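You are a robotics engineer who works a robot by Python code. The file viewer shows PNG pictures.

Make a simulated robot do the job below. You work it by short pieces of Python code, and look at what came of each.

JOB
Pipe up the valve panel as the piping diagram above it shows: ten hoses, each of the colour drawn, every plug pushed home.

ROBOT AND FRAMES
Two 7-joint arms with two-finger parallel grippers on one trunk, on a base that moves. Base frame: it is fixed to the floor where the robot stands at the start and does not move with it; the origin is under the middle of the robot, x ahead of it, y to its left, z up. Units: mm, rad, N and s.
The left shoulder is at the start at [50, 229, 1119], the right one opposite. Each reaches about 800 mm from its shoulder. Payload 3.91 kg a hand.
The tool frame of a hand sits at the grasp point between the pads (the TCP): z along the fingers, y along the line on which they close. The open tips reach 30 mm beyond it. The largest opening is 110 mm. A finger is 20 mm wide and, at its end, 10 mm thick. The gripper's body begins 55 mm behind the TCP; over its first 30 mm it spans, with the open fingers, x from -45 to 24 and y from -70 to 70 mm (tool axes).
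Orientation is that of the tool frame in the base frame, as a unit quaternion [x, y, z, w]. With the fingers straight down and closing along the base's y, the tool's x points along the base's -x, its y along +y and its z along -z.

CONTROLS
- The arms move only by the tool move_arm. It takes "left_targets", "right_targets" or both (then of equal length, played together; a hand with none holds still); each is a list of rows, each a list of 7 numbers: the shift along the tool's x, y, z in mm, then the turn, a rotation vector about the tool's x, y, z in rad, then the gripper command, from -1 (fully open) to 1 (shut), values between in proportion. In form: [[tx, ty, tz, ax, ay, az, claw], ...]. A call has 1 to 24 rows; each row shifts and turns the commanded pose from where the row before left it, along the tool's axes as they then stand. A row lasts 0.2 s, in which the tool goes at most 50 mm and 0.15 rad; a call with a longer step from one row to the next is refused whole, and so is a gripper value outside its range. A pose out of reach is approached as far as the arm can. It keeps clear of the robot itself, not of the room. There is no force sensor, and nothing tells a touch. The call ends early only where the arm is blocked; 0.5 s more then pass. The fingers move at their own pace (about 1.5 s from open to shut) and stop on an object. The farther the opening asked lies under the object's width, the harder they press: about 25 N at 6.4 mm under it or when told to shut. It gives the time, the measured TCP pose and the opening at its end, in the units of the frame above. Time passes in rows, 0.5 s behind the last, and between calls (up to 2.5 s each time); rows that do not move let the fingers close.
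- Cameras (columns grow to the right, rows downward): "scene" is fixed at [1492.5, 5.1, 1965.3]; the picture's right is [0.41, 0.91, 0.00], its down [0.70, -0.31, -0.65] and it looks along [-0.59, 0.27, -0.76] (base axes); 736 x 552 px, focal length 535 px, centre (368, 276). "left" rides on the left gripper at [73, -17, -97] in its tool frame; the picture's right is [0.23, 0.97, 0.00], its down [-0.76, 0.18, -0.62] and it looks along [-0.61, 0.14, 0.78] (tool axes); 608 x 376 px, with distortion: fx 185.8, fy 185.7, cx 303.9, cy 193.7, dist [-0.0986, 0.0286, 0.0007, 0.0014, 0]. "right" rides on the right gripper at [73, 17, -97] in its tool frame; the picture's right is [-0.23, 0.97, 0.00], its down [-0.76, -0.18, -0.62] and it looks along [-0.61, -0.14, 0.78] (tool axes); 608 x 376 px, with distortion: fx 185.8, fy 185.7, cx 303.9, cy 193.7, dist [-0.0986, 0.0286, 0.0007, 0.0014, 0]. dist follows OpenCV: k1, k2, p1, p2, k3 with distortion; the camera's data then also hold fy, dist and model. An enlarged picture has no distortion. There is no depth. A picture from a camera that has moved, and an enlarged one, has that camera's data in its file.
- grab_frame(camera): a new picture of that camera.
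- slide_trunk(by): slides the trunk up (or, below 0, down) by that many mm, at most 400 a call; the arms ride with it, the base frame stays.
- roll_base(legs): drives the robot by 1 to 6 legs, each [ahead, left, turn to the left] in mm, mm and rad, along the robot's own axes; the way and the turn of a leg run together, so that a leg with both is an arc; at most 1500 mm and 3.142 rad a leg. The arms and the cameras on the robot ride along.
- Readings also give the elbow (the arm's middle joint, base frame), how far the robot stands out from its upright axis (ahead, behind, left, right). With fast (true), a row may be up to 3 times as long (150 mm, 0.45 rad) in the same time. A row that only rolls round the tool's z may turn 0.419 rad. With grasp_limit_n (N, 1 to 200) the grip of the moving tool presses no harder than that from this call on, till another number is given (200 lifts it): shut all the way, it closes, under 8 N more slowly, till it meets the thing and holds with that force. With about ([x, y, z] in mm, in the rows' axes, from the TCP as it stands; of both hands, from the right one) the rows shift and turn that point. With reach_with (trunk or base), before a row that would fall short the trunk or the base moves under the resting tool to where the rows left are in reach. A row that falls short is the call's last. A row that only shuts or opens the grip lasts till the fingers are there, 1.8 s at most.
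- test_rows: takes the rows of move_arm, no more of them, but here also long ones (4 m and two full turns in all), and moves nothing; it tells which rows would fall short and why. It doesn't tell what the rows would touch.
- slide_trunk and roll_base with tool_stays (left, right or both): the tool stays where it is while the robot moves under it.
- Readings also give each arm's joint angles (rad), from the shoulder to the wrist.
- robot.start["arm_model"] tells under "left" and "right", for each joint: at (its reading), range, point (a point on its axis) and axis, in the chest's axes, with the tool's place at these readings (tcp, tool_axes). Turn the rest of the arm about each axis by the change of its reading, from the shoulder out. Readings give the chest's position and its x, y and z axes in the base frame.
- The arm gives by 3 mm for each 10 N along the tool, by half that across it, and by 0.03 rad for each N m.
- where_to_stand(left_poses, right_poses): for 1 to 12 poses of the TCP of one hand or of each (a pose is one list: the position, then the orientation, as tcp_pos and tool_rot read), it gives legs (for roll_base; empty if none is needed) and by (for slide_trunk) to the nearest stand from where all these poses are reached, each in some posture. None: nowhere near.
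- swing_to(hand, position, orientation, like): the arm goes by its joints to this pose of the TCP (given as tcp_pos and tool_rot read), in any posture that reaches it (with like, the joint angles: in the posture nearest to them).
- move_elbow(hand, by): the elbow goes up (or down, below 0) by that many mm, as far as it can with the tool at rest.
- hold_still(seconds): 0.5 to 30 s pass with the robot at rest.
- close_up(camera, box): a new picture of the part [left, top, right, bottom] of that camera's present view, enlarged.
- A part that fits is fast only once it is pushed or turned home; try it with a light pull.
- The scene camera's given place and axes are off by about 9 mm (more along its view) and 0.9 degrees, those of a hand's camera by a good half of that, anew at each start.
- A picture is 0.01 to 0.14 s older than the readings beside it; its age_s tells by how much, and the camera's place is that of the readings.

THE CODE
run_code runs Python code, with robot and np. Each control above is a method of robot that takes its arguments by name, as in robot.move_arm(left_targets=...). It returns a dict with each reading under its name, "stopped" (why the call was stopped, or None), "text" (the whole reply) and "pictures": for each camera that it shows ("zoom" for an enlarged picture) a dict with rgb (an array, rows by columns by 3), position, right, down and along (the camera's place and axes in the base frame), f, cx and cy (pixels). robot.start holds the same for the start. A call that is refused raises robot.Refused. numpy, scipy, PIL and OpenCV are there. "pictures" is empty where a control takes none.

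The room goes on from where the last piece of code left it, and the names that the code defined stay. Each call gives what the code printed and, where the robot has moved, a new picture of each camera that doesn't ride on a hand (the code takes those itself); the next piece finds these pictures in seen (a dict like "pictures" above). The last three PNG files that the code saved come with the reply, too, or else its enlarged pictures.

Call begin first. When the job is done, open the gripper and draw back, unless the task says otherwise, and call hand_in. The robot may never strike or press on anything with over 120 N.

Request:
begin()

```text
The code runs in /workdir/runs/start0.
time_s: 0.0
left_tcp_pos: [436.4, 297.7, 1000.5]
left_tool_rot: [0.0, 1.0, 0.0, 0.0]
left_width: 109.9
left_joint angles: [1.204, 0.97, -0.86, 1.85, 1.473, -2.011, 0.784]
left_elbow: [231.5, 475.9, 1066.0]
right_tcp_pos: [283.8, -50.3, 1370.0]
right_tool_rot: [0.0, 1.0, -0.001, 0.0]
right_width: 110.1
right_joint angles: [2.885, 0.187, -1.977, 1.175, -0.342, 2.011, -2.142]
right_elbow: [133.3, -266.8, 1414.7]
trunk travel left (down, up): [-339.0, 164.0]
robot x, y, heading: [-0.1, -2.6, 0.0]
stands out: [485.0, 295.0, 549.0, 341.0]
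chest position: [0.4, -0.7, 1119.4]
chest axes: [[1.0, 0.0, 0.0], [0.0, 1.0, 0.0], [0.0, 0.0, 1.0]]
at 0 s; pictures: scene
```

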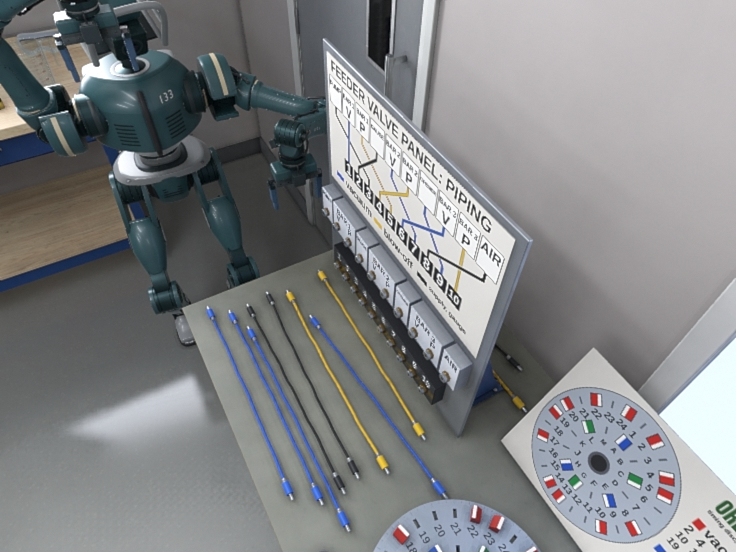

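```python
import json
print({k:v for k,v in robot.start.items() if k not in('pictures',)})
from PIL import Image
def save(p,name): Image.fromarray(p['rgb']).save(name)
r=robot.grab_frame(camera='left'); save(r['pictures']['left'],'l.png'); print({k:v for k,v in r['pictures']['left'].items() if k!='rgb'})
r=robot.grab_frame(camera='right'); save(r['pictures']['right'],'r.png')
r=robot.close_up(camera='scene',box=[300,30,560,440]); print(r['pictures'].keys()); save(r['pictures']['zoom'],'z.png');print({k:v for k,v in r['pictures']['zoom'].items() if k!='rgb'}, r['pictures']['zoom']['rgb'].shape)
```

```text
{'stopped': None, 'text': 'time_s: 0.0\nleft_tcp_pos: [436.4, 297.7, 1000.5]\nleft_tool_rot: [0.0, 1.0, 0.0, 0.0]\nleft_width: 109.9\nleft_joint angles: [1.204, 0.97, -0.86, 1.85, 1.473, -2.011, 0.784]\nleft_elbow: [231.5, 475.9, 1066.0]\nright_tcp_pos: [283.8, -50.3, 1370.0]\nright_tool_rot: [0.0, 1.0, -0.001, 0.0]\nright_width: 110.1\nright_joint angles: [2.885, 0.187, -1.977, 1.175, -0.342, 2.011, -2.142]\nright_elbow: [133.3, -266.8, 1414.7]\ntrunk travel left (down, up): [-339.0, 164.0]\nrobot x, y, heading: [-0.1, -2.6, 0.0]\nstands out: [485.0, 295.0, 549.0, 341.0]\nchest position: [0.4, -0.7, 1119.4]\nchest axes: [[1.0, 0.0, 0.0], [0.0, 1.0, 0.0], [0.0, 0.0, 1.0]]', 'time_s': 0.0, 'left_tcp_pos': [436.4, 297.7, 1000.5], 'left_tool_rot': [0.0, 1.0, 0.0, 0.0], 'left_width': 109.9, 'left_joint angles': [1.204, 0.97, -0.86, 1.85, 1.473, -2.011, 0.784], 'left_elbow': [231.5, 475.9, 1066.0], 'right_tcp_pos': [283.8, -50.3, 1370.0], 'right_tool_rot': [0.0, 1.0, -0.001, 0.0], 'right_width': 110.1, 'right_joint angles': [2.885, 0.187, -1.977, 1.175, -0.342, 2.011, -2.142], 'right_elbow': [133.3, -266.8, 1414.7], 'trunk travel left (down, up)': [-339.0, 164.0], 'robot x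, y, heading': [-0.1, -2.6, 0.0], 'stands out': [485.0, 295.0, 549.0, 341.0], 'chest position': [0.4, -0.7, 1119.4], 'chest axes': [[1.0, 0.0, 0.0], [0.0, 1.0, 0.0], [0.0, 0.0, 1.0]], 'arm_model': {'left': {'at': [1.20445, 0.96988, -0.86115, 1.84953, 1.47236, -2.0101, 0.78435], 'range': [[-1.15192, 2.96706], [-0.40143, 2.56563], [-2.56563, 2.56563], [0.03491, 2.51327], [-2.86234, 2.86234], [-2.00713, 2.00713], [-3.00197, 3.00197]], 'point': [[50.0, 164.6, 0.0], [50.0, 229.0, 0.0], [99.1, 305.7, -18.8], [230.0, 476.1, -55.1], [306.2, 428.2, -16.0], [436.9, 297.8, 70.7], [436.9, 297.8, 15.7]], 'axis': [[0.0, -1.0, 0.0], [0.3581, 0.0, 0.9337], [-0.5279, -0.8248, 0.2025], [0.2301, -0.3684, -0.9007], [-0.6408, 0.6392, -0.4252], [-0.7062, -0.708, 0.0], [0.0001, 0.0, 1.0]], 'slides': [False, False, False, False, False, False, False], 'tcp': [436.9, 297.9, -119.3], 'tool_axes': [[-1.0, -0.0002, 0.0001], [-0.0002, 1.0, 0.0], [-0.0001, 0.0, -1.0]]}, 'right': {'at': [2.88538, 0.18675, -1.97816, 1.17513, -0.34243, 2.00992, -2.14204], 'range': [[-1.15192, 2.96706], [-0.40143, 2.56563], [-2.56563, 2.56563], [0.03491, 2.51327], [-2.86234, 2.86234], [-2.00713, 2.00713], [-3.00197, 3.00197]], 'point': [[50.0, -164.6, 0.0], [50.0, -229.0, 0.0], [73.2, -246.3, 88.4], [135.7, -268.5, 296.0], [184.0, -205.9, 353.9], [283.9, -50.6, 440.8], [283.9, -50.6, 385.8]], 'axis': [[0.0, -1.0, 0.0], [0.9674, 0.0, -0.2534], [0.249, -0.1857, 0.9505], [-0.8696, 0.3893, 0.3039], [0.4895, 0.7609, 0.4259], [-0.841, 0.541, 0.0], [0.0004, 0.0007, -1.0]], 'slides': [False, False, False, False, False, False, False], 'tcp': [283.9, -50.5, 250.8], 'tool_axes': [[-1.0, 0.0004, -0.0004], [0.0004, 1.0, 0.0007], [0.0004, 0.0007, -1.0]]}}}
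{'position': array([ 361.9,  280.5, 1095.3]), 'right': array([-0.2288,  0.9735, -0.    ]), 'down': array([0.761 , 0.1789, 0.6237]), 'along': array([ 0.6071,  0.1427, -0.7817]), 'f': 185.8, 'cx': 303.9, 'cy': 193.7, 'fy': 185.7, 'dist': array([-0.0986,  0.0286,  0.0007,  0.0014,  0.    ]), 'model': 'radial', 'age_s': 0.031}
dict_keys(['zoom'])
{'position': array([1492.5,    5.1, 1965.3]), 'right': array([0.411 , 0.9116, 0.    ]), 'down': array([ 0.6951, -0.3134, -0.647 ]), 'along': array([-0.5899,  0.2659, -0.7625]), 'f': 720.0, 'cx': 284.5, 'cy': 331.2, 'age_s': 0.073} (552, 736, 3)
at 0 s; pictures: l.png, r.png, z.png
```

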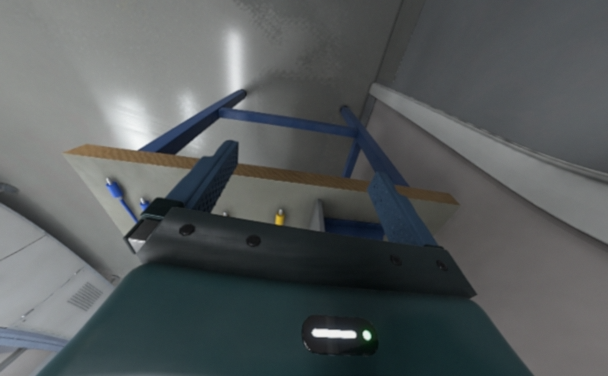

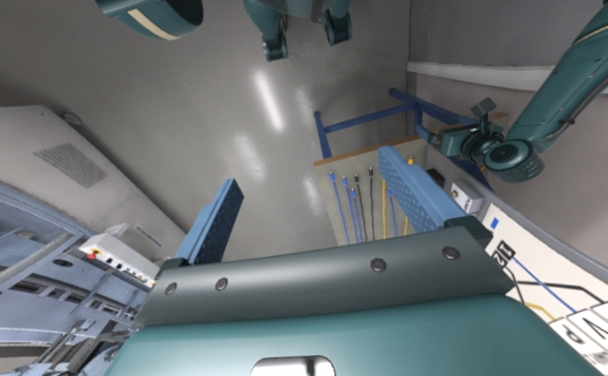

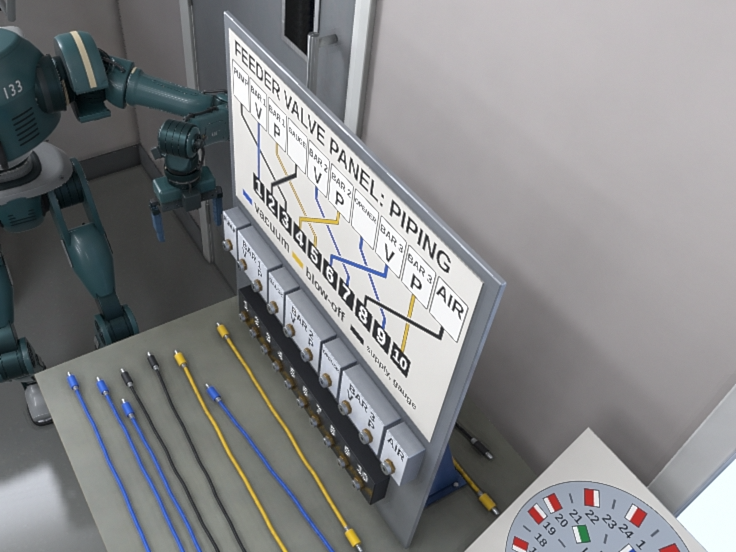

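```python
def zoom(cam,box,name):
    r=robot.close_up(camera=cam,box=box); p=r['pictures']['zoom']; save(p,name); return p
z1=zoom('scene',[320,80,520,330],'z1.png')
z2=zoom('scene',[180,250,480,550],'z2.png')
z3=zoom('scene',[420,300,580,450],'z3.png')
```

```text
at 0 s; pictures: z1.png, z2.png, z3.png
```

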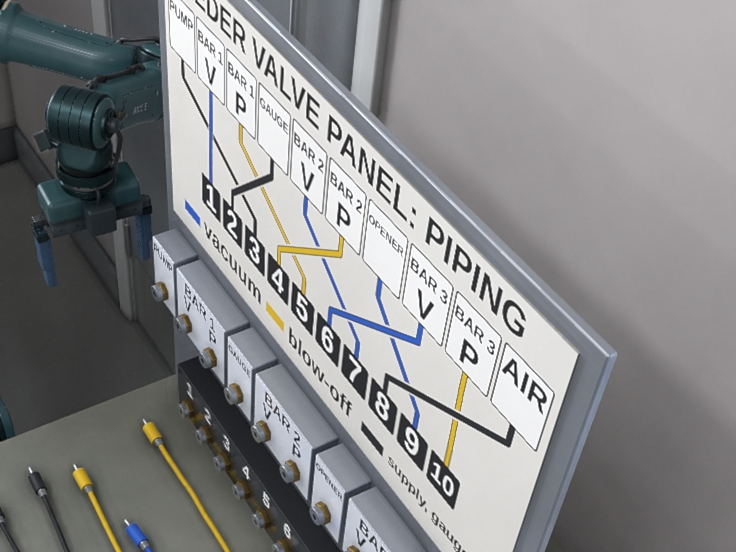

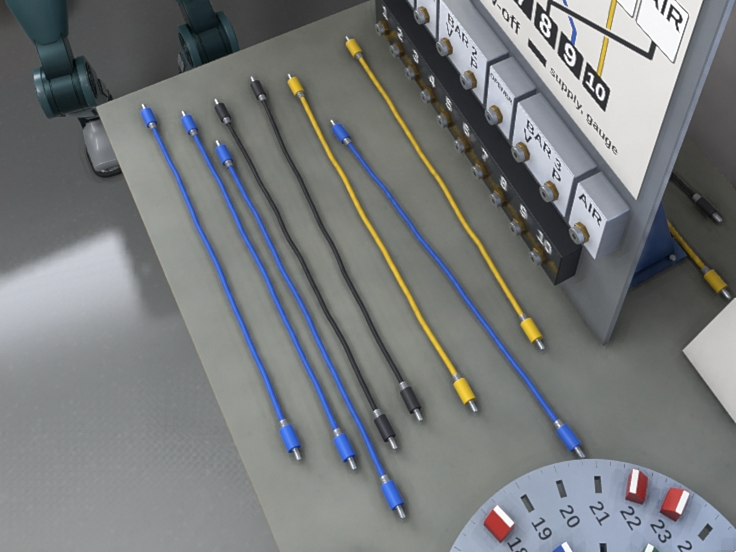

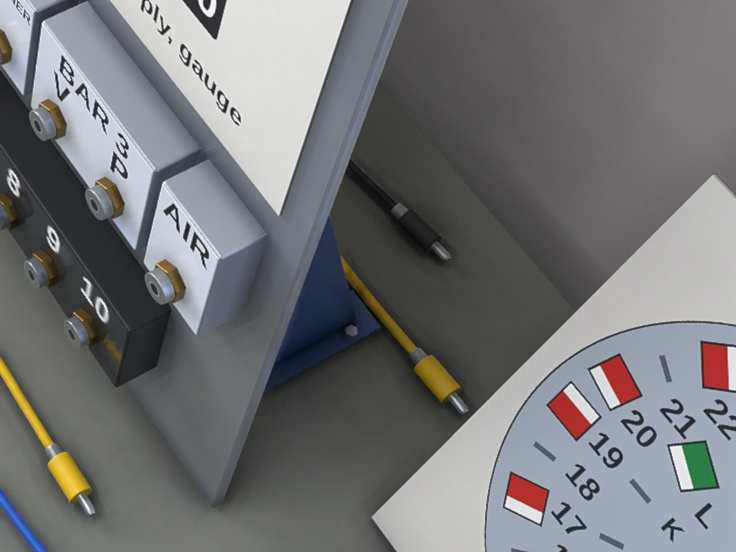

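```python
import cv2
from scipy.spatial.transform import Rotation as Rot
def ray(p,u,v):
    if p.get('dist') is not None:
        K=np.array([[p['f'],0,p['cx']],[0,p['fy'],p['cy']],[0,0,1]])
        x,y=cv2.undistortPointsIter(np.array([[[u,v]]],float),K,np.array(p['dist']),None,None,(3,100,1e-9))[0,0]
    else:
        x=(u-p['cx'])/p['f']; y=(v-p['cy'])/p['f']
    d=np.array(p['right'])*x+np.array(p['down'])*y+np.array(p['along'])
    return np.array(p['position'],float), d/np.linalg.norm(d)
def proj(p,X):
    X=np.array(X,float)-p['position']
    x,y,z=X@p['right'],X@p['down'],X@p['along']
    x=x/z;y=y/z
    if p.get('dist') is not None:
        k1,k2,p1,p2,k3=p['dist']; r2=x*x+y*y; f=1+k1*r2+k2*r2*r2
        x,y=x*f+2*p1*x*y+p2*(r2+2*x*x), y*f+p1*(r2+2*y*y)+2*p2*x*y
        return np.array([x*p['f']+p['cx'],y*p['fy']+p['cy']]).T
    return np.array([x*p['f']+p['cx'],y*p['f']+p['cy']]).T
def tri(obs):
    A=np.zeros((3,3));b=np.zeros(3);R=[ray(*o) for o in obs]
    for o,d in R:
        M=np.eye(3)-np.outer(d,d);A+=M;b+=M@o
    X=np.linalg.solve(A,b)
    return X,[round(float(np.linalg.norm(np.cross(X-o,d))),1) for o,d in R]
def onplane(p,u,v,ax,val):
    o,d=ray(p,u,v); return o+d*(val-o[ax])/d[ax]
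np.set_printoptions(precision=1,suppress=True,linewidth=150)
S=robot.grab_frame(camera='scene')['pictures']['scene']
L=robot.grab_frame(camera='left')['pictures']['left']
R_=robot.grab_frame(camera='right')['pictures']['right']
print(tri([(S,184,307),(R_,315,163),(L,66,153)]))
print(tri([(S,208,307),(R_,332,172),(L,108,179)]))
print(tri([(S,320,270),(R_,410,156),(L,280,209)]))
```

```text
(array([551.9, -71.5, 855.5]), [19.6, 1.5, 18.4])
(array([587.6, -15.2, 869.9]), [18.4, 7.6, 17.9])
(array([580.7, 279.5, 873.8]), [5.6, 10.2, 11.8])
at 0 s; pictures: none, as the robot has not moved
```

```python
print(tri([(R_,315,163),(L,66,153)]),tri([(R_,332,172),(L,108,179)]),tri([(R_,410,156),(L,280,209)]))
for n,(u,v) in dict(corner=(184,307),front_edge=(286,551),b1a=(208,307),b1b=(293,500),b2a=(231,310),b2b=(323,505),b3a=(249,325),b3b=(350,531),k1a=(248,304),k1b=(344,494),k2a=(268,291),k2b=(359,478),y1a=(288,289),y1b=(388,474),b4a=(310,315),b4b=(447,499),y2a=(320,269),y2b=(424,440),panelR=(459,435),yb=(526,412),kb=(523,370),backedge=(565,375),backedge2=(510,326)).items():
    print(n,onplane(S,u,v,2,860))
```

```text
(array([565.9, -70.8, 836.1]), [2.4, 2.4]) (array([604.6, -14.4, 849.2]), [4.5, 4.5]) (array([612.3, 292.3, 835.1]), [0.9, 0.9])
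corner [537.8 -86.  860. ]
front_edge [1194.3  -30.3  860. ]
b1a [563.3 -29.4 860. ]
b1b [1111.3   12.4  860. ]
b2a [597.1  22.2 860. ]
b2b [1145.    63.6  860. ]
b3a [661.7  51.3 860. ]
b3b [1211.5   93.6  860. ]
k1a [596.3  67.5 860. ]
k1b [1142.5  109.8  860. ]
k2a [576.1 127.8 860. ]
k2b [1125.6  150.2  860. ]
y1a [591.4 178.3 860. ]
y1b [1142.6  208.   860. ]
b4a [695.6 201.9 860. ]
b4b [1236.2  294.1  860. ]
y2a [560.4 280.9 860. ]
y2b [1108.6  310.2  860. ]
panelR [1129.8  384.6  860. ]
yb [1144.7  548.2  860. ]
kb [1052.8  604.3  860. ]
backedge [1104.3  686.2  860. ]
backedge2 [934.1 647.9 860. ]
at 0 s; pictures: none, as the robot has not moved
```

```python
import time
for uv in [(190,255),(150,205),(100,145),(72,118),(50,107),(316,112),(390,91),(275,58),(340,42)]:
    print(uv,onplane(R_,*uv,2,0))
for uv in [(243,92),(343,107),(5,190),(60,240),(115,285)]:
    print('L',uv,onplane(L,*uv,2,0))
zoom('right',[0,60,304,376],'z1.png');zoom('scene',[0,0,368,276],'z2.png');zoom('scene',[368,276,736,552],'z3.png')
```

```text
(190, 255) [ 2082.4 -2176.9     0. ]
(150, 205) [ 1109.  -2035.6     0. ]
(100, 145) [  382.9 -1957.9     0. ]
(72, 118) [  148.4 -1958.8     0. ]
(50, 107) [   56.5 -2026.      0. ]
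(316, 112) [597.9 -28.5   0. ]
(390, 91) [563.9 525.    0. ]
(275, 58) [ 190.  -223.9    0. ]
(340, 42) [200.3 204.6   0. ]
L (243, 92) [603.6  -1.    0. ]
L (343, 107) [557.8 550.9   0. ]
L (5, 190) [ 1707.9 -1804.9     0. ]
L (60, 240) [ 2401.5 -1875.9     0. ]
L (115, 285) [ 3477.  -1795.1     0. ]
at 0 s; pictures: z1.png, z2.png, z3.png
```

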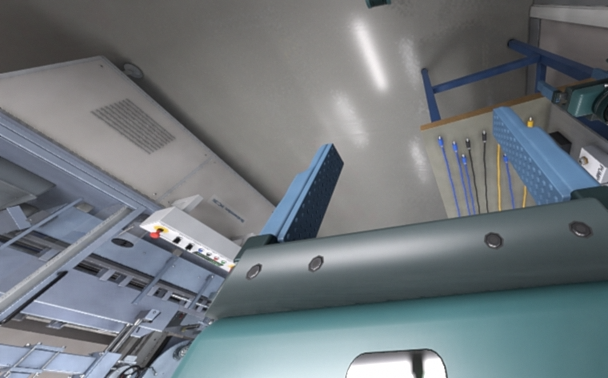

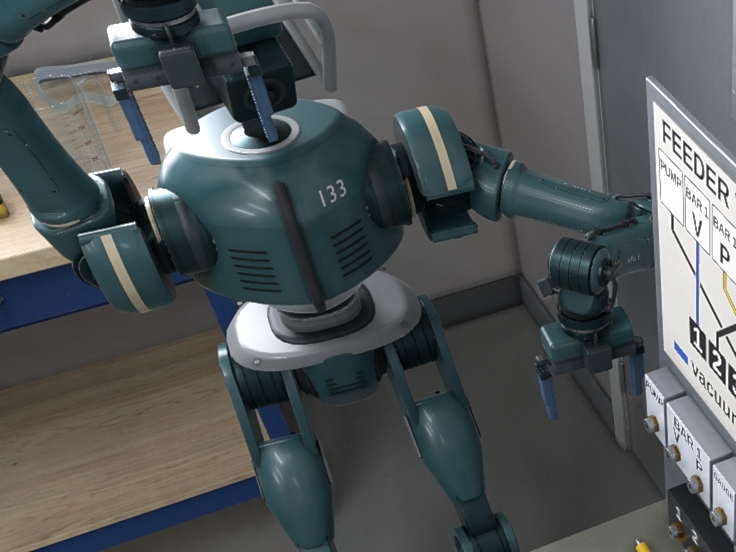

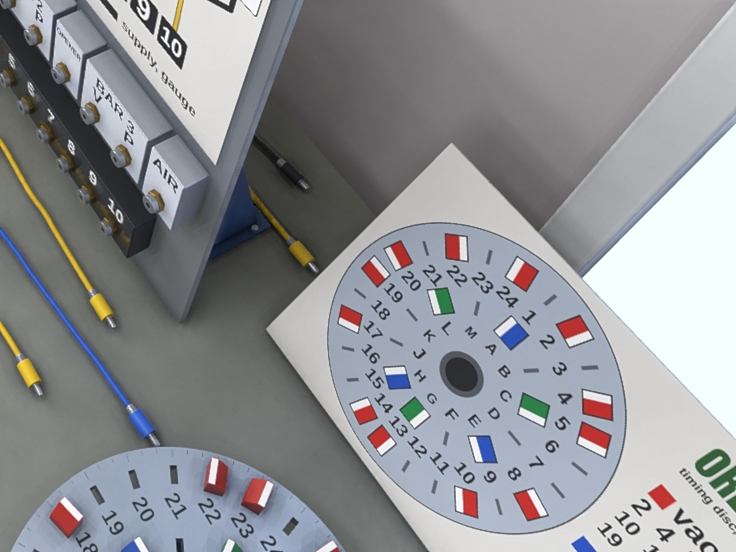

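```python
print('wall floor',onplane(L,372,95,2,0),onplane(L,405,2,2,0),onplane(R_,409,70,2,0),onplane(R_,410,5,2,0))
print('table back corner',onplane(L,459,204,2,845), 'front',onplane(L,66,153,2,845),'panel foot',onplane(L,319,199,2,845))
state={'last':robot.start}
def rd(r=None):
    if r is not None and 'left_tcp_pos' in r: state['last']=r
    return state['last']
def pose(h,r=None):
    r=r or state['last']
    return np.array(r[h+'_tcp_pos'],float), Rot.from_quat(r[h+'_tool_rot']).as_matrix()
grip={'left':-1.,'right':-1.}
def g_of(w): return float(np.clip(1-2*w/110.,-1,1))
def rows_to(p0,R0,p1,R1,g,step=40,astep=0.13,n=None):
    rv=Rot.from_matrix(R0.T@R1).as_rotvec()
    if n is None: n=max(1,int(np.ceil(max(np.linalg.norm(p1-p0)/step,np.linalg.norm(rv)/astep))))
    rows=[];R=R0.copy();dR=Rot.from_rotvec(rv/n).as_matrix()
    for i in range(n):
        t=R.T@((p1-p0)/n); rows.append([*map(float,t),*map(float,rv/n),float(g)]); R=R@dR
    return rows
def show(r=None,hands=('left','right')):
    r=r or state['last']
    for h in hands:
        p,R=pose(h,r)
        print(h,'p',p,'z',np.round(R[:,2],3).tolist(),'x',np.round(R[:,0],3).tolist(),'w',r[h+'_width'],'elb',r[h+'_elbow'],'q',np.round(r[h+'_joint angles'],2).tolist())
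    print('t',r['time_s'],'base',r['robot x, y, heading'],'chest',r['chest position'],'stopped',r['stopped'])
def run_rows(h,rows,**kw):
    for i in range(0,len(rows),24):
        r=rd(robot.move_arm(**{h+'_targets':rows[i:i+24]},**kw))
        if r['stopped']: print('STOPPED',r['stopped']); return r
    return r
def goto(h,p,R=None,g=None,step=40,astep=0.13,**kw):
    p0,R0=pose(h)
    if R is None:R=R0
    if g is not None: grip[h]=g
    r=run_rows(h,rows_to(p0,R0,np.array(p,float),R,grip[h],step,astep),**kw)
    p1,R1=pose(h)
    e=np.linalg.norm(p1-p); ea=np.linalg.norm(Rot.from_matrix(R1.T@R).as_rotvec())
    if e>3 or ea>0.03: print('goto err',h,p1-p,round(ea,3))
    return r
def test(h,p,R=None):
    p0,R0=pose(h)
    if R is None:R=R0
    r=robot.test_rows(**{h+'_targets':rows_to(p0,R0,np.array(p,float),R,grip[h],n=6)})
    return r['text']
def frame(z,x):
    z=np.array(z,float);z/=np.linalg.norm(z);x=np.array(x,float);x-=z*(x@z);x/=np.linalg.norm(x)
    return np.column_stack([x,np.cross(z,x),z])
def grab(c,name=None):
    p=robot.grab_frame(camera=c)['pictures'][c]
    if name: save(p,name)
    return p
Rl=frame([0.5,0.3,-0.8],[-1,-0.3,0])
print(test('left',[450,480,1060],Rl))
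```

```text
wall floor [458.3 683.1   0. ] [ 76.3 661.6   0. ] [452.4 652.8   0. ] [113.1 626.    0. ]
table back corner [512.7 621.  845. ] front [561.8 -59.9 845. ] panel foot [561.8 354.9 845. ]
every row is in reach
at 0 s; pictures: scene
```

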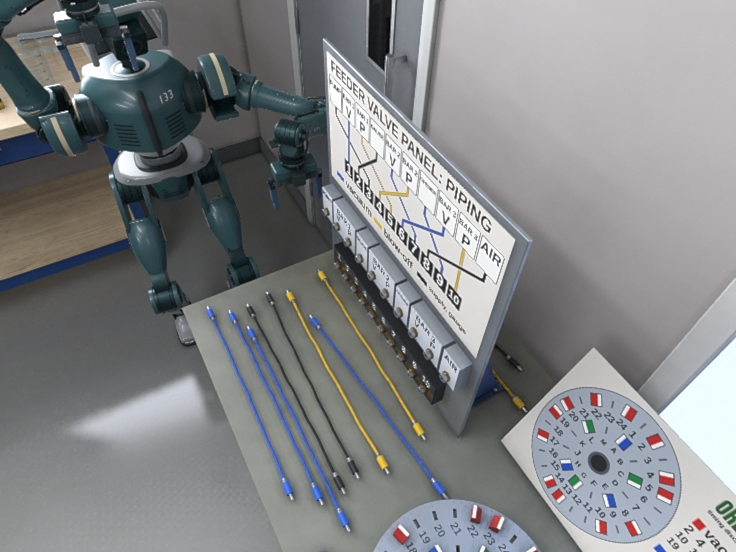

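```python
print('handle',onplane(S,402,57,1,610),onplane(S,402,57,1,640))
Rl=frame([0.55,0.2,-0.8],[-1,-0.25,0])
goto('left',[450,390,1050],Rl); show()
L1=grab('left','l.png')
```

```text
handle [ 357.6  610.  1299.7] [ 301.3  640.  1266.7]
left p [ 449.2  391.5 1051.1] z [0.557, 0.202, -0.806] x [-0.796, -0.148, -0.587] w 109.9 elb [120.1, 530.0, 1106.9] q [1.22, 1.39, -0.89, 2.13, 1.15, -1.57, 0.87]
right p [ 283.8  -50.2 1370. ] z [0.0, -0.002, -1.0] x [-1.0, 0.0, -0.0] w 110.1 elb [133.3, -266.8, 1414.7] q [2.88, 0.19, -1.98, 1.18, -0.34, 2.01, -2.14]
t 1.6 base [-0.1, -2.6, 0.0] chest [0.3, -0.6, 1119.6] stopped None
at 2 s; pictures: scene, l.png
```

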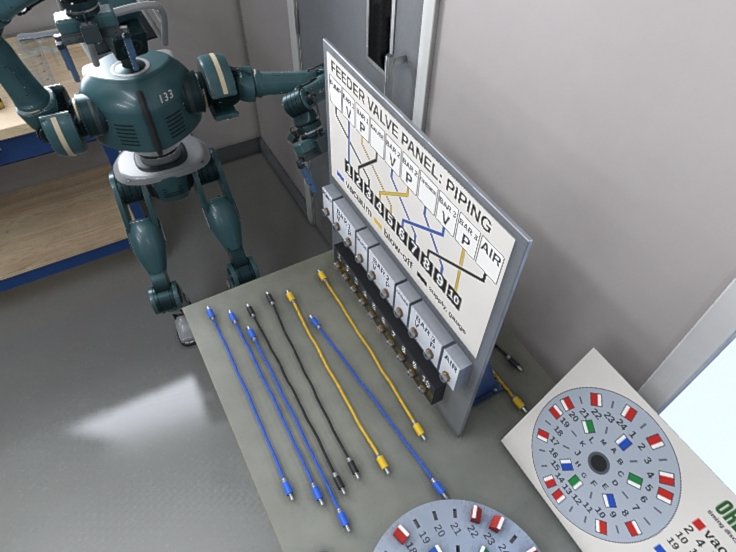

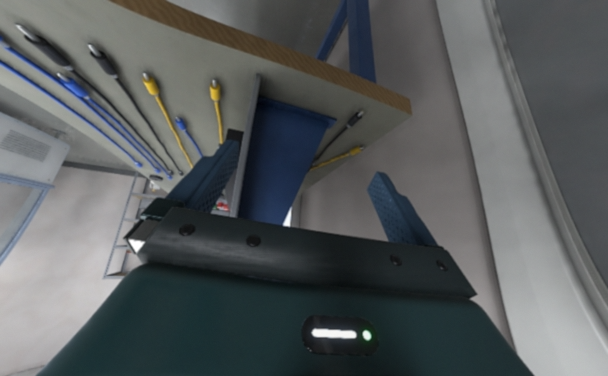

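```python
Z1=zoom('left',[280,90,420,200],'z1.png');Z2=zoom('left',[120,50,260,140],'z2.png')
for uv in [(362,110),(350,125),(363,148),(345,154),(259,75),(411,112),(216,80),(333,119)]:
    print(uv,onplane(L1,*uv,2,850))
print(tri([(L1,216,79),(L,280,209),(R_,410,156)]), tri([(L1,411,113),(L,459,204)]),tri([(L1,259,75),(L,319,199)]))
print(state['last']['stands out'])
```

```text
(362, 110) [552.1 537.8 850. ]
(350, 125) [598.1 546.5 850. ]
(363, 148) [655.7 630.1 850. ]
(345, 154) [704.4 611.8 850. ]
(259, 75) [563.9 356.2 850. ]
(411, 112) [511.5 615.2 850. ]
(216, 80) [601.9 295.8 850. ]
(333, 119) [599.2 507.  850. ]
(array([612.7, 292.5, 836. ]), [1.8, 1.9, 0.0]) (array([509. , 611.4, 853.6]), [1.5, 1.5]) (array([561.6, 355.2, 849. ]), [2.5, 2.5])
[489.0, 295.0, 598.0, 341.0]
at 2 s; pictures: z1.png, z2.png
```

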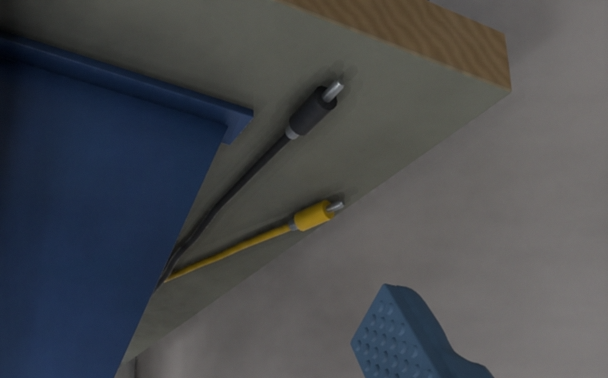

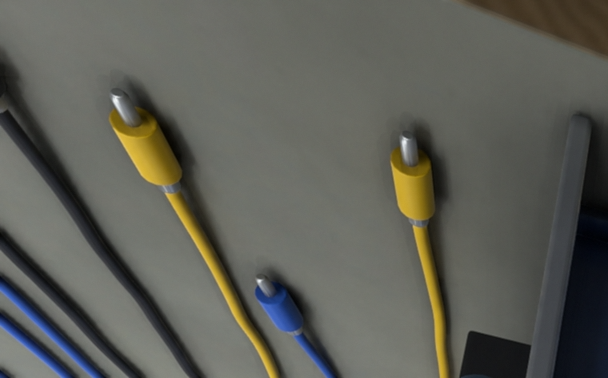

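```python
pt=np.array([560,-120,1330.])
los=pt-S['position'];los/=np.linalg.norm(los)
print(los, proj(S,pt))
# tool y along the line of sight
zz=np.array([0,0,-1.]);zz-=los*(zz@los);zz/=np.linalg.norm(zz)
for s in (1,-1):
    Rr=np.column_stack([np.cross(s*los,zz),s*los,zz]); print(Rr[:,0],test('right',pt,Rr))
```

```text
[-0.8 -0.1 -0.6] [102.4 170.3]
[ 0.1 -1.   0. ] right hand would fall short: row 3, 4, 5, 6 (row 3: joint 6, 7 at its end (1 is at the shoulder); short by 8.0 mm and 0.052 rad; another posture of the arm reaches the last pose; with reach_with the robot looks for a place from which the rows are in reach)
[-0.1  1.  -0. ] every row is in reach
at 2 s; pictures: scene
```

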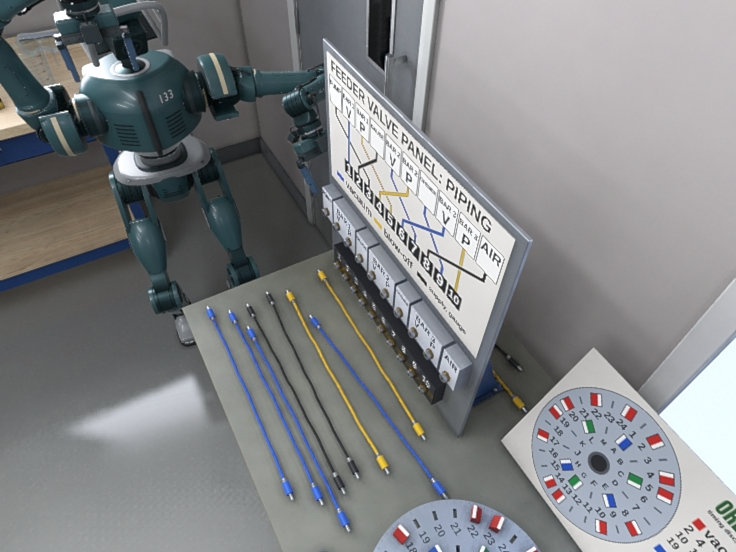

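```python
Rr=np.column_stack([np.cross(-los,zz),-los,zz])
goto('right',pt,Rr,g=g_of(16)); rd(robot.hold_still(seconds=1)); show()
from PIL import ImageDraw
def annotate(p,pts,name,scale=1,col=(255,0,0),labels=None):
    im=Image.fromarray(p['rgb'])
    if scale!=1: im=im.resize((im.width*scale,im.height*scale),Image.LANCZOS)
    d=ImageDraw.Draw(im)
    for i,X in enumerate(pts):
        u,v=(proj(p,X)+0.5)*scale-0.5
        d.line([u-4,v,u+4,v],fill=col);d.line([u,v-4,u,v+4],fill=col)
        if labels: d.text((u+5,v+3),str(labels[i]),fill=col)
    im.save(name)
p,R=pose('right')
Z=zoom('scene',[20,50,220,200],'z1.png')
pts=[[0,0,0],[0,0,30],[-45,0,-55],[24,0,-55],[73,17,-97],[0,0,-135],[0,0,-190]]
annotate(Z,[p+R@np.array(q) for q in pts],'z1.png',labels=pts)
R1=grab('right','r.png')
```

```text
left p [ 450.   390.7 1050.7] z [0.557, 0.202, -0.806] x [-0.796, -0.148, -0.587] w 109.9 elb [123.9, 530.8, 1107.8] q [1.22, 1.38, -0.89, 2.13, 1.15, -1.57, 0.87]
right p [ 561.  -121.2 1331.5] z [0.553, 0.081, -0.829] x [-0.136, 0.991, 0.006] w 15.9 elb [225.1, -286.6, 1368.5] q [2.56, 0.25, -2.12, 0.99, -0.93, 1.4, -1.1]
t 5.6 base [-0.1, -2.6, 0.0] chest [0.4, -0.7, 1119.6] stopped None
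at 6 s; pictures: scene, z1.png, r.png
```

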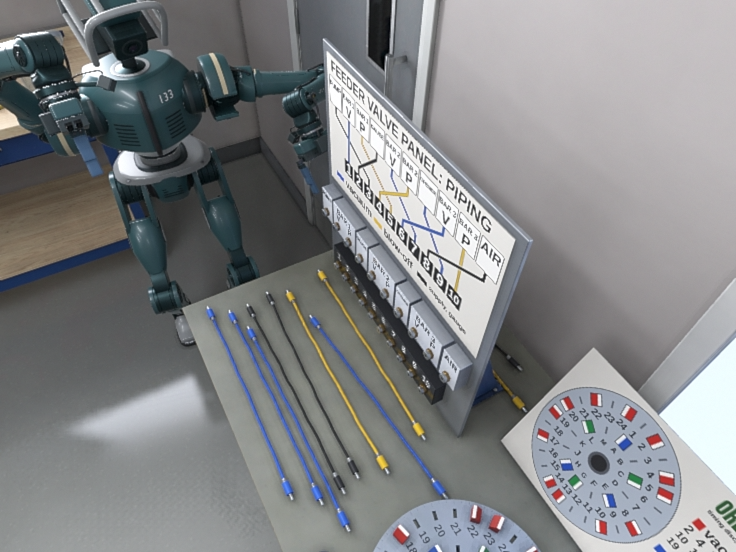

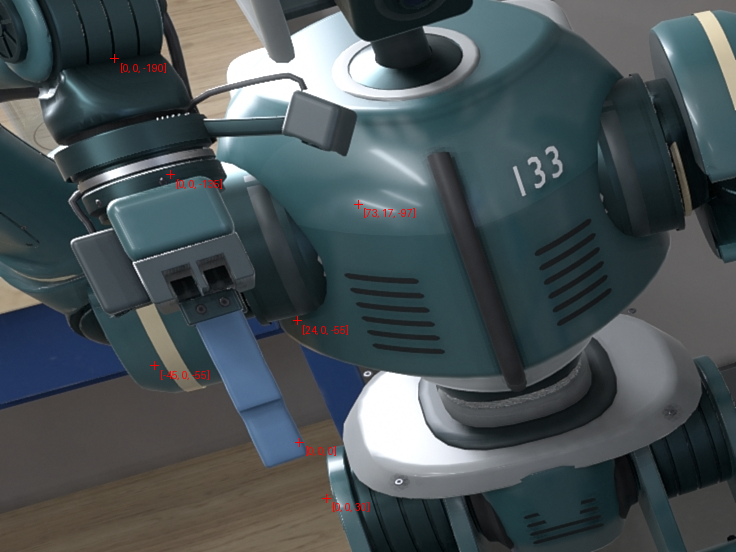

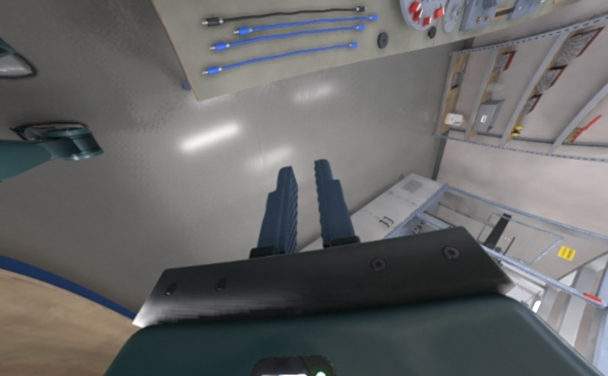

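```python
np.set_printoptions(precision=3,suppress=True)
def rel(pic,h,r):
    p,R=pose(h,r); C=np.column_stack([pic['right'],pic['down'],pic['along']])
    return R.T@(pic['position']-p), (R.T@C).T.ravel()
print(*rel(L,'left',robot.start)); print(*rel(R_,'right',robot.start)); print(*rel(R1,'right',state['last']))
r=robot.grab_frame(camera='left'); print(r.keys()); print(r['text']); print(*rel(r['pictures']['left'],'left',state['last']))
for i in range(3):
    t0=time.time();r=robot.hold_still(seconds=0.5); t1=time.time();pl=grab('left');t2=time.time();pr=grab('right');zz_=robot.close_up(camera='left',box=[280,90,420,200]);t3=time.time()
    print(r['left_tcp_pos'],r['left_tool_rot'],pl['position'],pl['along'],r['right_tcp_pos'],pr['position'],t1-t0,t2-t1,t3-t2)
```

```text
[ 74.5 -17.2 -94.8] [ 0.229  0.974  0.    -0.761  0.179 -0.624 -0.607  0.143  0.782]
[ 73.     16.805 -97.434] [-0.227  0.974 -0.003 -0.762 -0.18  -0.623 -0.607 -0.139  0.782]
[ 73.722  17.015 -97.897] [-0.228  0.974 -0.    -0.761 -0.178 -0.624 -0.608 -0.142  0.781]
dict_keys(['stopped', 'text', 'taken', 'pictures'])
taken
[ 73.262 -16.628 -96.114] [ 0.227  0.974  0.002 -0.762  0.179 -0.623 -0.607  0.14   0.782]
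[450.0, 390.8, 1050.8] [-0.102, 0.945, 0.074, 0.303] [ 342.   344.4 1083.8] [ 0.886  0.383 -0.263] [561.0, -121.3, 1331.5] [ 510.9  -54.3 1422.6] 0.40431714057922363 1.33735990524292 3.128948211669922
[450.0, 390.8, 1050.8] [-0.102, 0.945, 0.074, 0.303] [ 342.   344.4 1083.8] [ 0.886  0.383 -0.263] [561.0, -121.2, 1331.5] [ 510.9  -54.2 1422.5] 0.23053336143493652 1.3818435668945312 1.9845712184906006
[450.0, 390.8, 1050.8] [-0.102, 0.945, 0.074, 0.303] [ 342.   344.4 1083.8] [ 0.886  0.383 -0.263] [561.0, -121.2, 1331.5] [ 510.9  -54.2 1422.5] 0.21356725692749023 1.3814246654510498 2.3734629154205322
at 7 s; pictures: scene, 033_zoom.png, 037_zoom.png, 041_zoom.png
```

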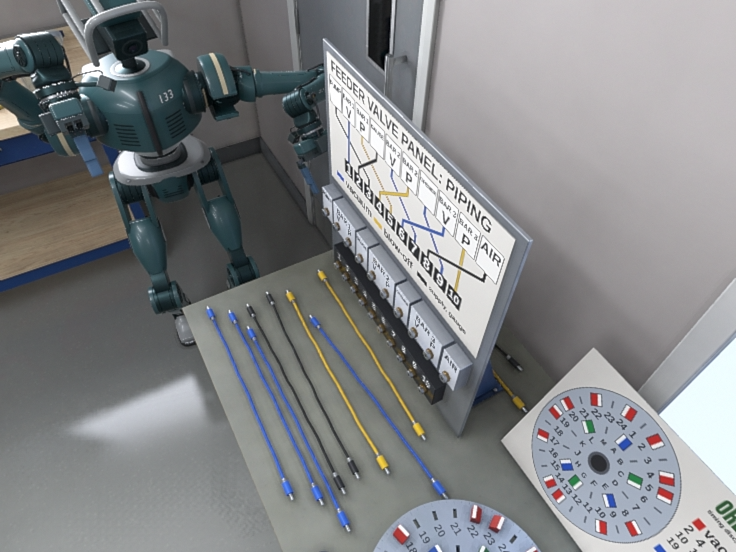

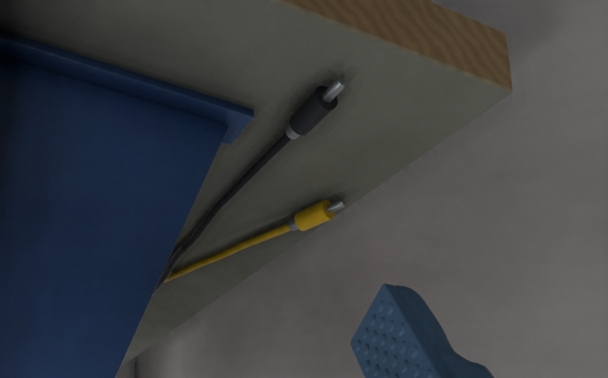

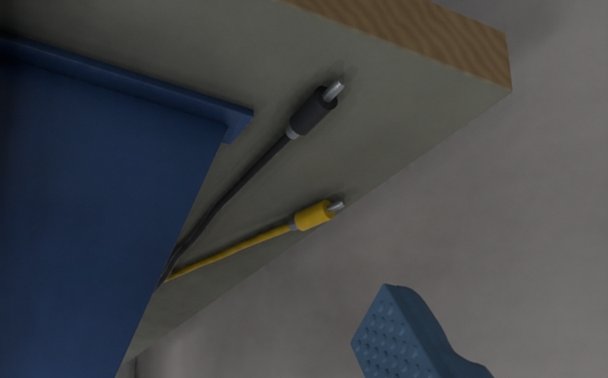

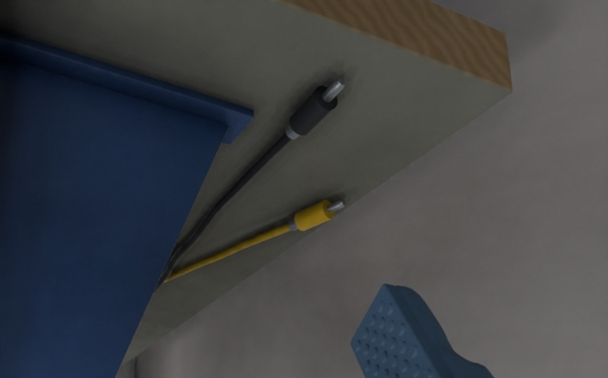

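```python
np.set_printoptions(precision=1,suppress=True)
for n,uv in dict(ktip=(340,85),krear=(293,131),ytip=(343,205),yrear=(294,224),cross=(165,278),brk=(253,113)).items(): print(n,onplane(Z1,*uv,2,858))
goto('right',[330,-230,1150],frame([0.3,0,-1],[-1,0,0]))
rd(robot.move_elbow(hand='left',by=-100)); show()
```

```text
ktip [548.3 535.7 858. ]
krear [591.  538.4 858. ]
ytip [641.8 621.6 858. ]
yrear [682.1 609.6 858. ]
cross [831.5 572.1 858. ]
brk [588.7 508.7 858. ]
goto err right [-2.   0.2 -2.9] 0.007
left p [ 449.8  390.8 1050.9] z [0.554, 0.201, -0.808] x [-0.797, -0.155, -0.584] w 109.9 elb [170.2, 493.4, 1006.9] q [0.68, 1.02, -0.13, 2.13, 0.9, -1.92, 0.66]
right p [ 328.2 -229.7 1147.2] z [0.293, -0.004, -0.956] x [-0.956, 0.001, -0.293] w 15.9 elb [137.1, -490.3, 1263.5] q [2.64, 1.06, -1.93, 2.22, -1.09, 1.62, -2.03]
t 11.7 base [-0.1, -2.6, 0.0] chest [0.5, 1.0, 1119.4] stopped None
at 12 s; pictures: scene
```

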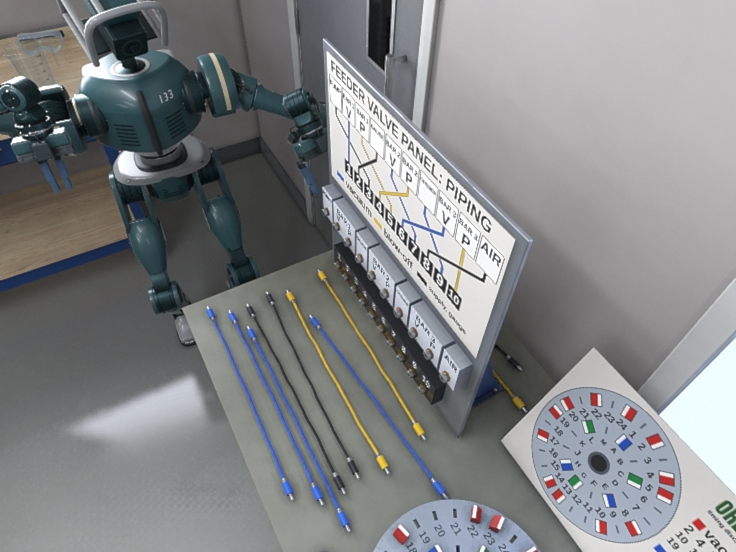

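```python
Rg=frame([np.sin(np.radians(30))*0.997,np.sin(np.radians(30))*0.07,-np.cos(np.radians(30))],[-0.997,-0.07,0])
print(test('left',[470,520,980],Rg))
goto('left',[470,520,980],Rg,g=g_of(40)); show(hands=['left']); print(state['last']['stands out'])
L2=grab('left','l.png'); Z3=zoom('left',[220,60,420,185],'z1.png')
```

```text
every row is in reach
goto err left [ 1.6 -1.4 -2.7] 0.005
left p [471.6 518.6 977.3] z [0.503, 0.033, -0.864] x [-0.862, -0.061, -0.504] w 39.7 elb [105.5, 514.8, 1007.8] q [0.32, 1.16, 0.12, 1.7, 1.13, -1.53, 0.13]
t 12.9 base [-0.1, -2.6, 0.0] chest [-0.6, 0.1, 1117.9] stopped None
[497.0, 295.0, 579.0, 554.0]
at 13 s; pictures: scene, l.png, z1.png
```

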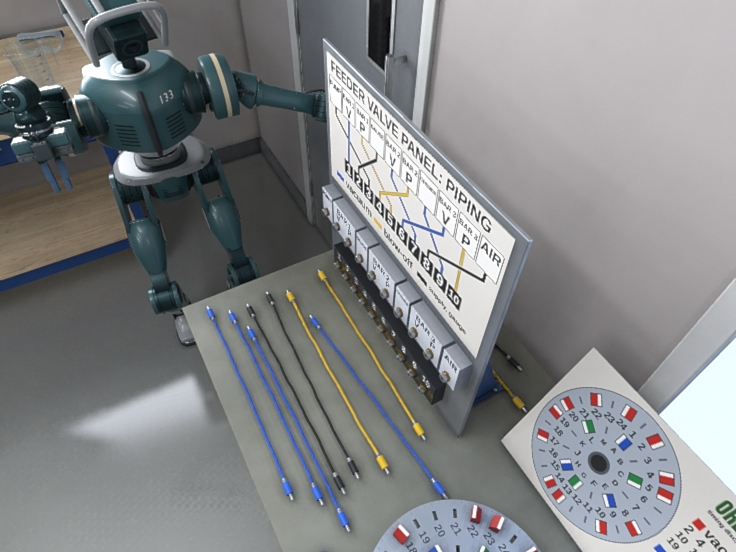

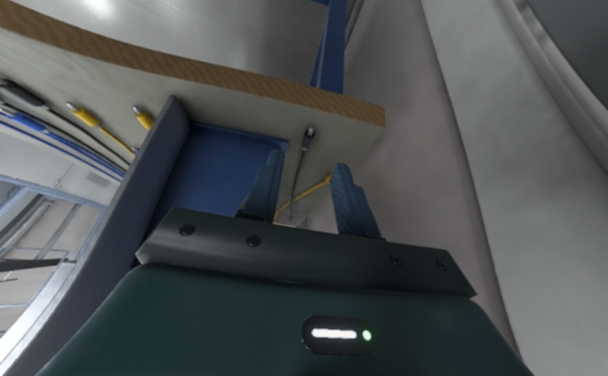

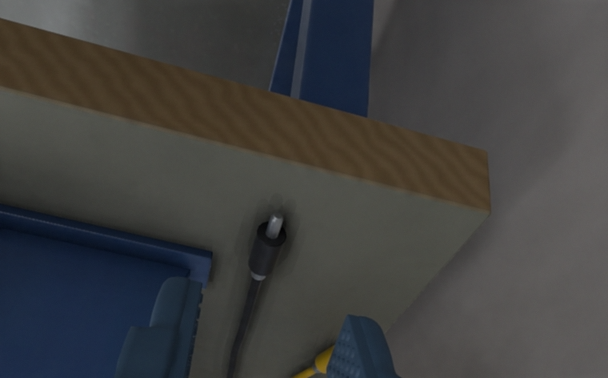

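```python
print('ktip',tri([(Z1,339,86),(Z3,277,218)]))
print('kfer',tri([(Z1,293,131),(Z3,258,273)]))
print('corner',tri([(Z1,511,90),(Z3,490,212),(L,459,204)]))
print('corner low',tri([(Z1,505,33),(Z3,488,153)]))
print('brk',tri([(Z1,253,113),(Z3,213,253)]))
# vertical edge of the door frame: intersect the two view planes
def plane(p,a,b):
    o,d1=ray(p,*a);o,d2=ray(p,*b);n=np.cross(d1,d2);n/=np.linalg.norm(n);return n,n@o
P=[plane(L1,(443,50),(482,200)),plane(L2,(437,50),(480,200)),plane(L,(400,113),(560,210))]
print([ (np.round(n,3).tolist(),d) for n,d in P])
A=np.array([n[:2] for n,d in P]);b=np.array([d-n[2]*950 for n,d in P]);print(np.linalg.lstsq(A,b,rcond=None))
```

```text
ktip (array([550.7, 537.9, 853.9]), [1.6, 1.6])
kfer (array([593.9, 540.8, 854.2]), [0.9, 0.9])
corner (array([517.6, 628.7, 843.1]), [3.0, 0.7, 3.7])
corner low (array([519.3, 631. , 806. ]), [0.5, 0.5])
brk (array([598.1, 515.3, 847.1]), [1.8, 1.8])
[([0.943, -0.331, 0.021], np.float64(230.59303584492073)), ([0.876, -0.483, -0.005], np.float64(72.23782288494452)), ([0.98, -0.198, 0.019], np.float64(319.6029571054453))]
(array([439.3, 632.8]), array([56.6]), np.int32(2), array([1.7, 0.2]))
at 13 s; pictures: none, as the robot has not moved
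```

```python
def tiltR(az,tilt,cam=-1):
    # fingers lean towards azimuth az (deg) by tilt (deg) from vertical; cam=-1: camera on the trailing side
    d=np.array([np.cos(np.radians(az)),np.sin(np.radians(az)),0]);t=np.radians(tilt)
    return frame(d*np.sin(t)+np.array([0,0,-np.cos(t)]),cam*d)
Rg=tiltR(4,20)
pc=np.array([576,539.5,855.])
pg=pc-Rg@np.array([1.5,0,25])
print(pg)
goto('left',pg+[-15,0,45],Rg,g=g_of(36)); show(hands=['left']); print(state['last']['stands out'])
L3=grab('left','l.png'); Z4=zoom('left',[250,110,380,190],'z1.png')
p,R=pose('left')
annotate(Z4,[pc,[550.7,537.9,853.9],[593.9,540.8,854.2]]+[p+R@np.array([a,b*18,30]) for a in(-10,10) for b in(-1,1)],'z1.png')
```

```text
[568.9 539.  879. ]
left p [552.2 537.5 923.8] z [0.336, 0.021, -0.941] x [-0.94, -0.061, -0.337] w 35.7 elb [210.9, 472.8, 1010.8] q [0.88, 0.92, -0.33, 1.14, 0.93, -1.59, -0.09]
t 13.9 base [-0.1, -2.6, 0.0] chest [-0.7, 0.1, 1117.9] stopped None
[576.0, 295.0, 594.0, 554.0]
at 14 s; pictures: scene, l.png, z1.png
```

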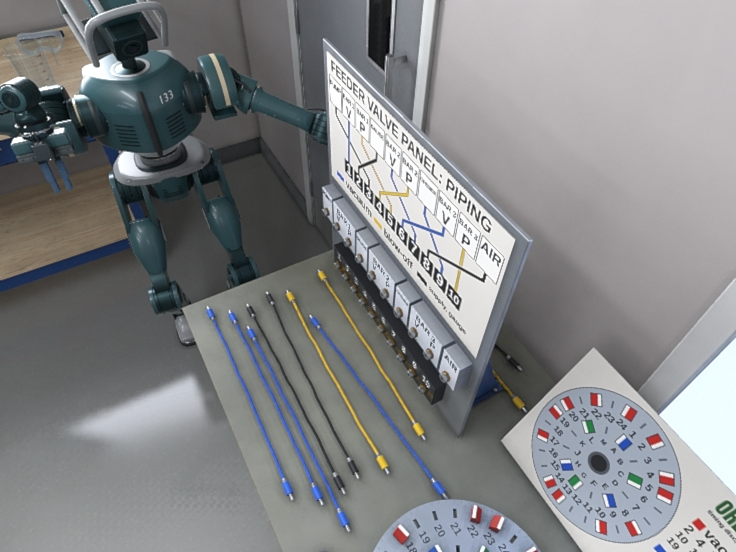

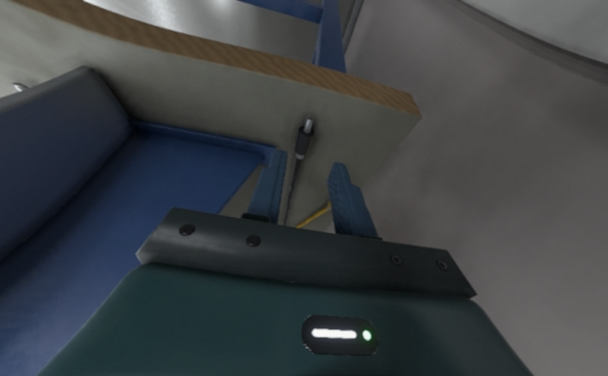

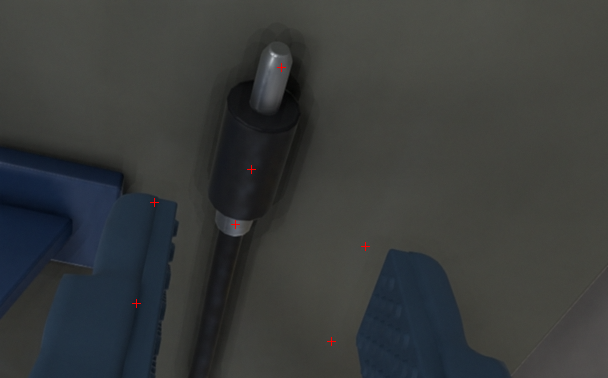

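```python
print('ktip',tri([(Z1,339,86),(Z3,277,218),(Z4,279,48)]))
print('kfer',tri([(Z1,293,131),(Z3,258,273),(Z4,233,226)]))
print('corner',tri([(Z1,511,90),(Z3,490,212),(L3,421,119)]))
pc=np.array([574,535.5,855.]); pg=pc-Rg@np.array([1.5,0,25])
goto('left',pg+[0,0,8],Rg,g=g_of(32),step=15); show(hands=['left'])
Z5=zoom('left',[250,110,380,190],'z1.png')
```

```text
ktip (array([547.3, 536.3, 856.2]), [2.6, 1.1, 1.7])
kfer (array([593.8, 540.5, 854.6]), [0.8, 1.1, 0.5])
corner (array([518.7, 629.2, 844.6]), [1.1, 1.2, 0.3])
goto err left [1.5 5.1 0.8] 0.009
left p [568.4 540.1 887.8] z [0.338, 0.032, -0.941] x [-0.938, -0.067, -0.339] w 31.5 elb [220.9, 457.7, 1001.1] q [0.87, 0.87, -0.36, 1.05, 0.89, -1.49, -0.12]
t 14.9 base [-0.1, -2.6, 0.0] chest [-0.7, 0.1, 1117.9] stopped None
at 15 s; pictures: scene, z1.png
```

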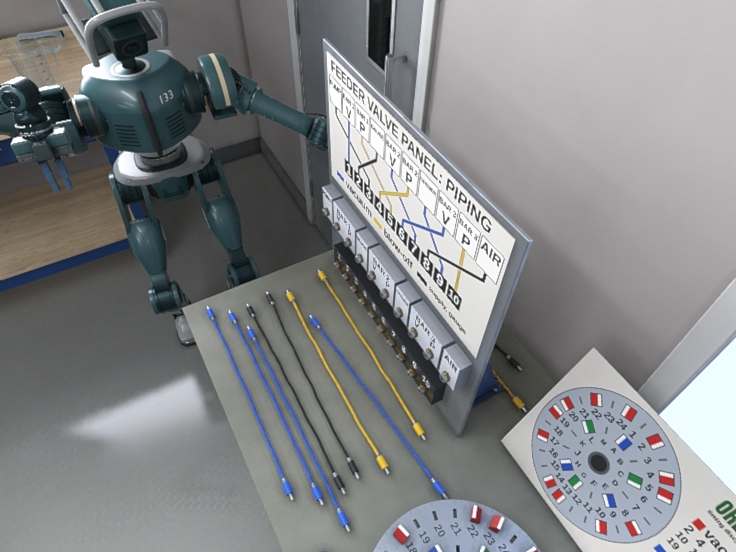

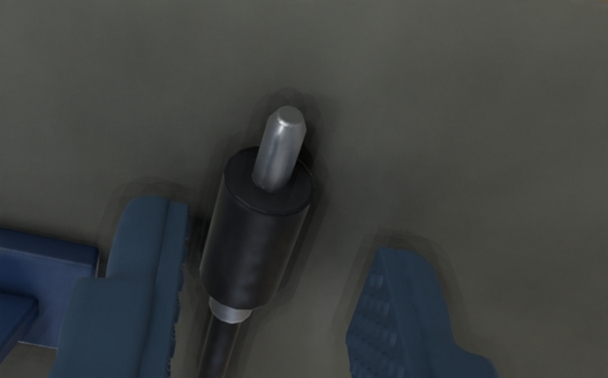

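```python
def campose(h,pic):
    s=1 if h=='left' else -1
    Cn=np.array([[0.2288*s,0.9735,0],[-0.761,0.1789*s,-0.6237],[-0.6071,0.1427*s,0.7817]]).T
    C=np.column_stack([pic['right'],pic['down'],pic['along']])
    R=Rot.from_matrix(C@Cn.T).as_matrix()
    return pic['position']-R@np.array([73.2,-17.1*s,-97]),R
print(campose('left',Z4)[0],campose('left',Z5)[0])
rd(robot.hold_still(seconds=1)); print(pose('left')[0])
p,R=pose('left')
for d in ([0,0,0],[0,-2,0],[0,-2,0],[0,0,0]):
    r=rd(robot.move_arm(left_targets=[[*d,0,0,0,grip['left']]])); print(pose('left')[0],r['left_joint angles'],r['chest position'])
Z5=zoom('left',[250,110,380,190],'z1.png'); print(campose('left',Z5)[0])
```

```text
[552.5 538.1 923.4] [567.9 538.9 888. ]
[568.2 540.3 887.9]
[568.2 540.4 888. ] [0.871, 0.871, -0.358, 1.049, 0.892, -1.492, -0.117] [-0.6, 0.1, 1117.9]
[567.8 536.4 888.4] [0.866, 0.869, -0.358, 1.056, 0.89, -1.492, -0.112] [-0.6, 0.1, 1117.9]
[567.  534.6 888.4] [0.864, 0.869, -0.358, 1.066, 0.89, -1.497, -0.103] [-0.6, 0.1, 1117.9]
[567.1 534.5 888.3] [0.864, 0.869, -0.358, 1.065, 0.89, -1.497, -0.103] [-0.6, 0.1, 1117.9]
[567.5 532.4 888.6]
at 18 s; pictures: scene, z1.png
```

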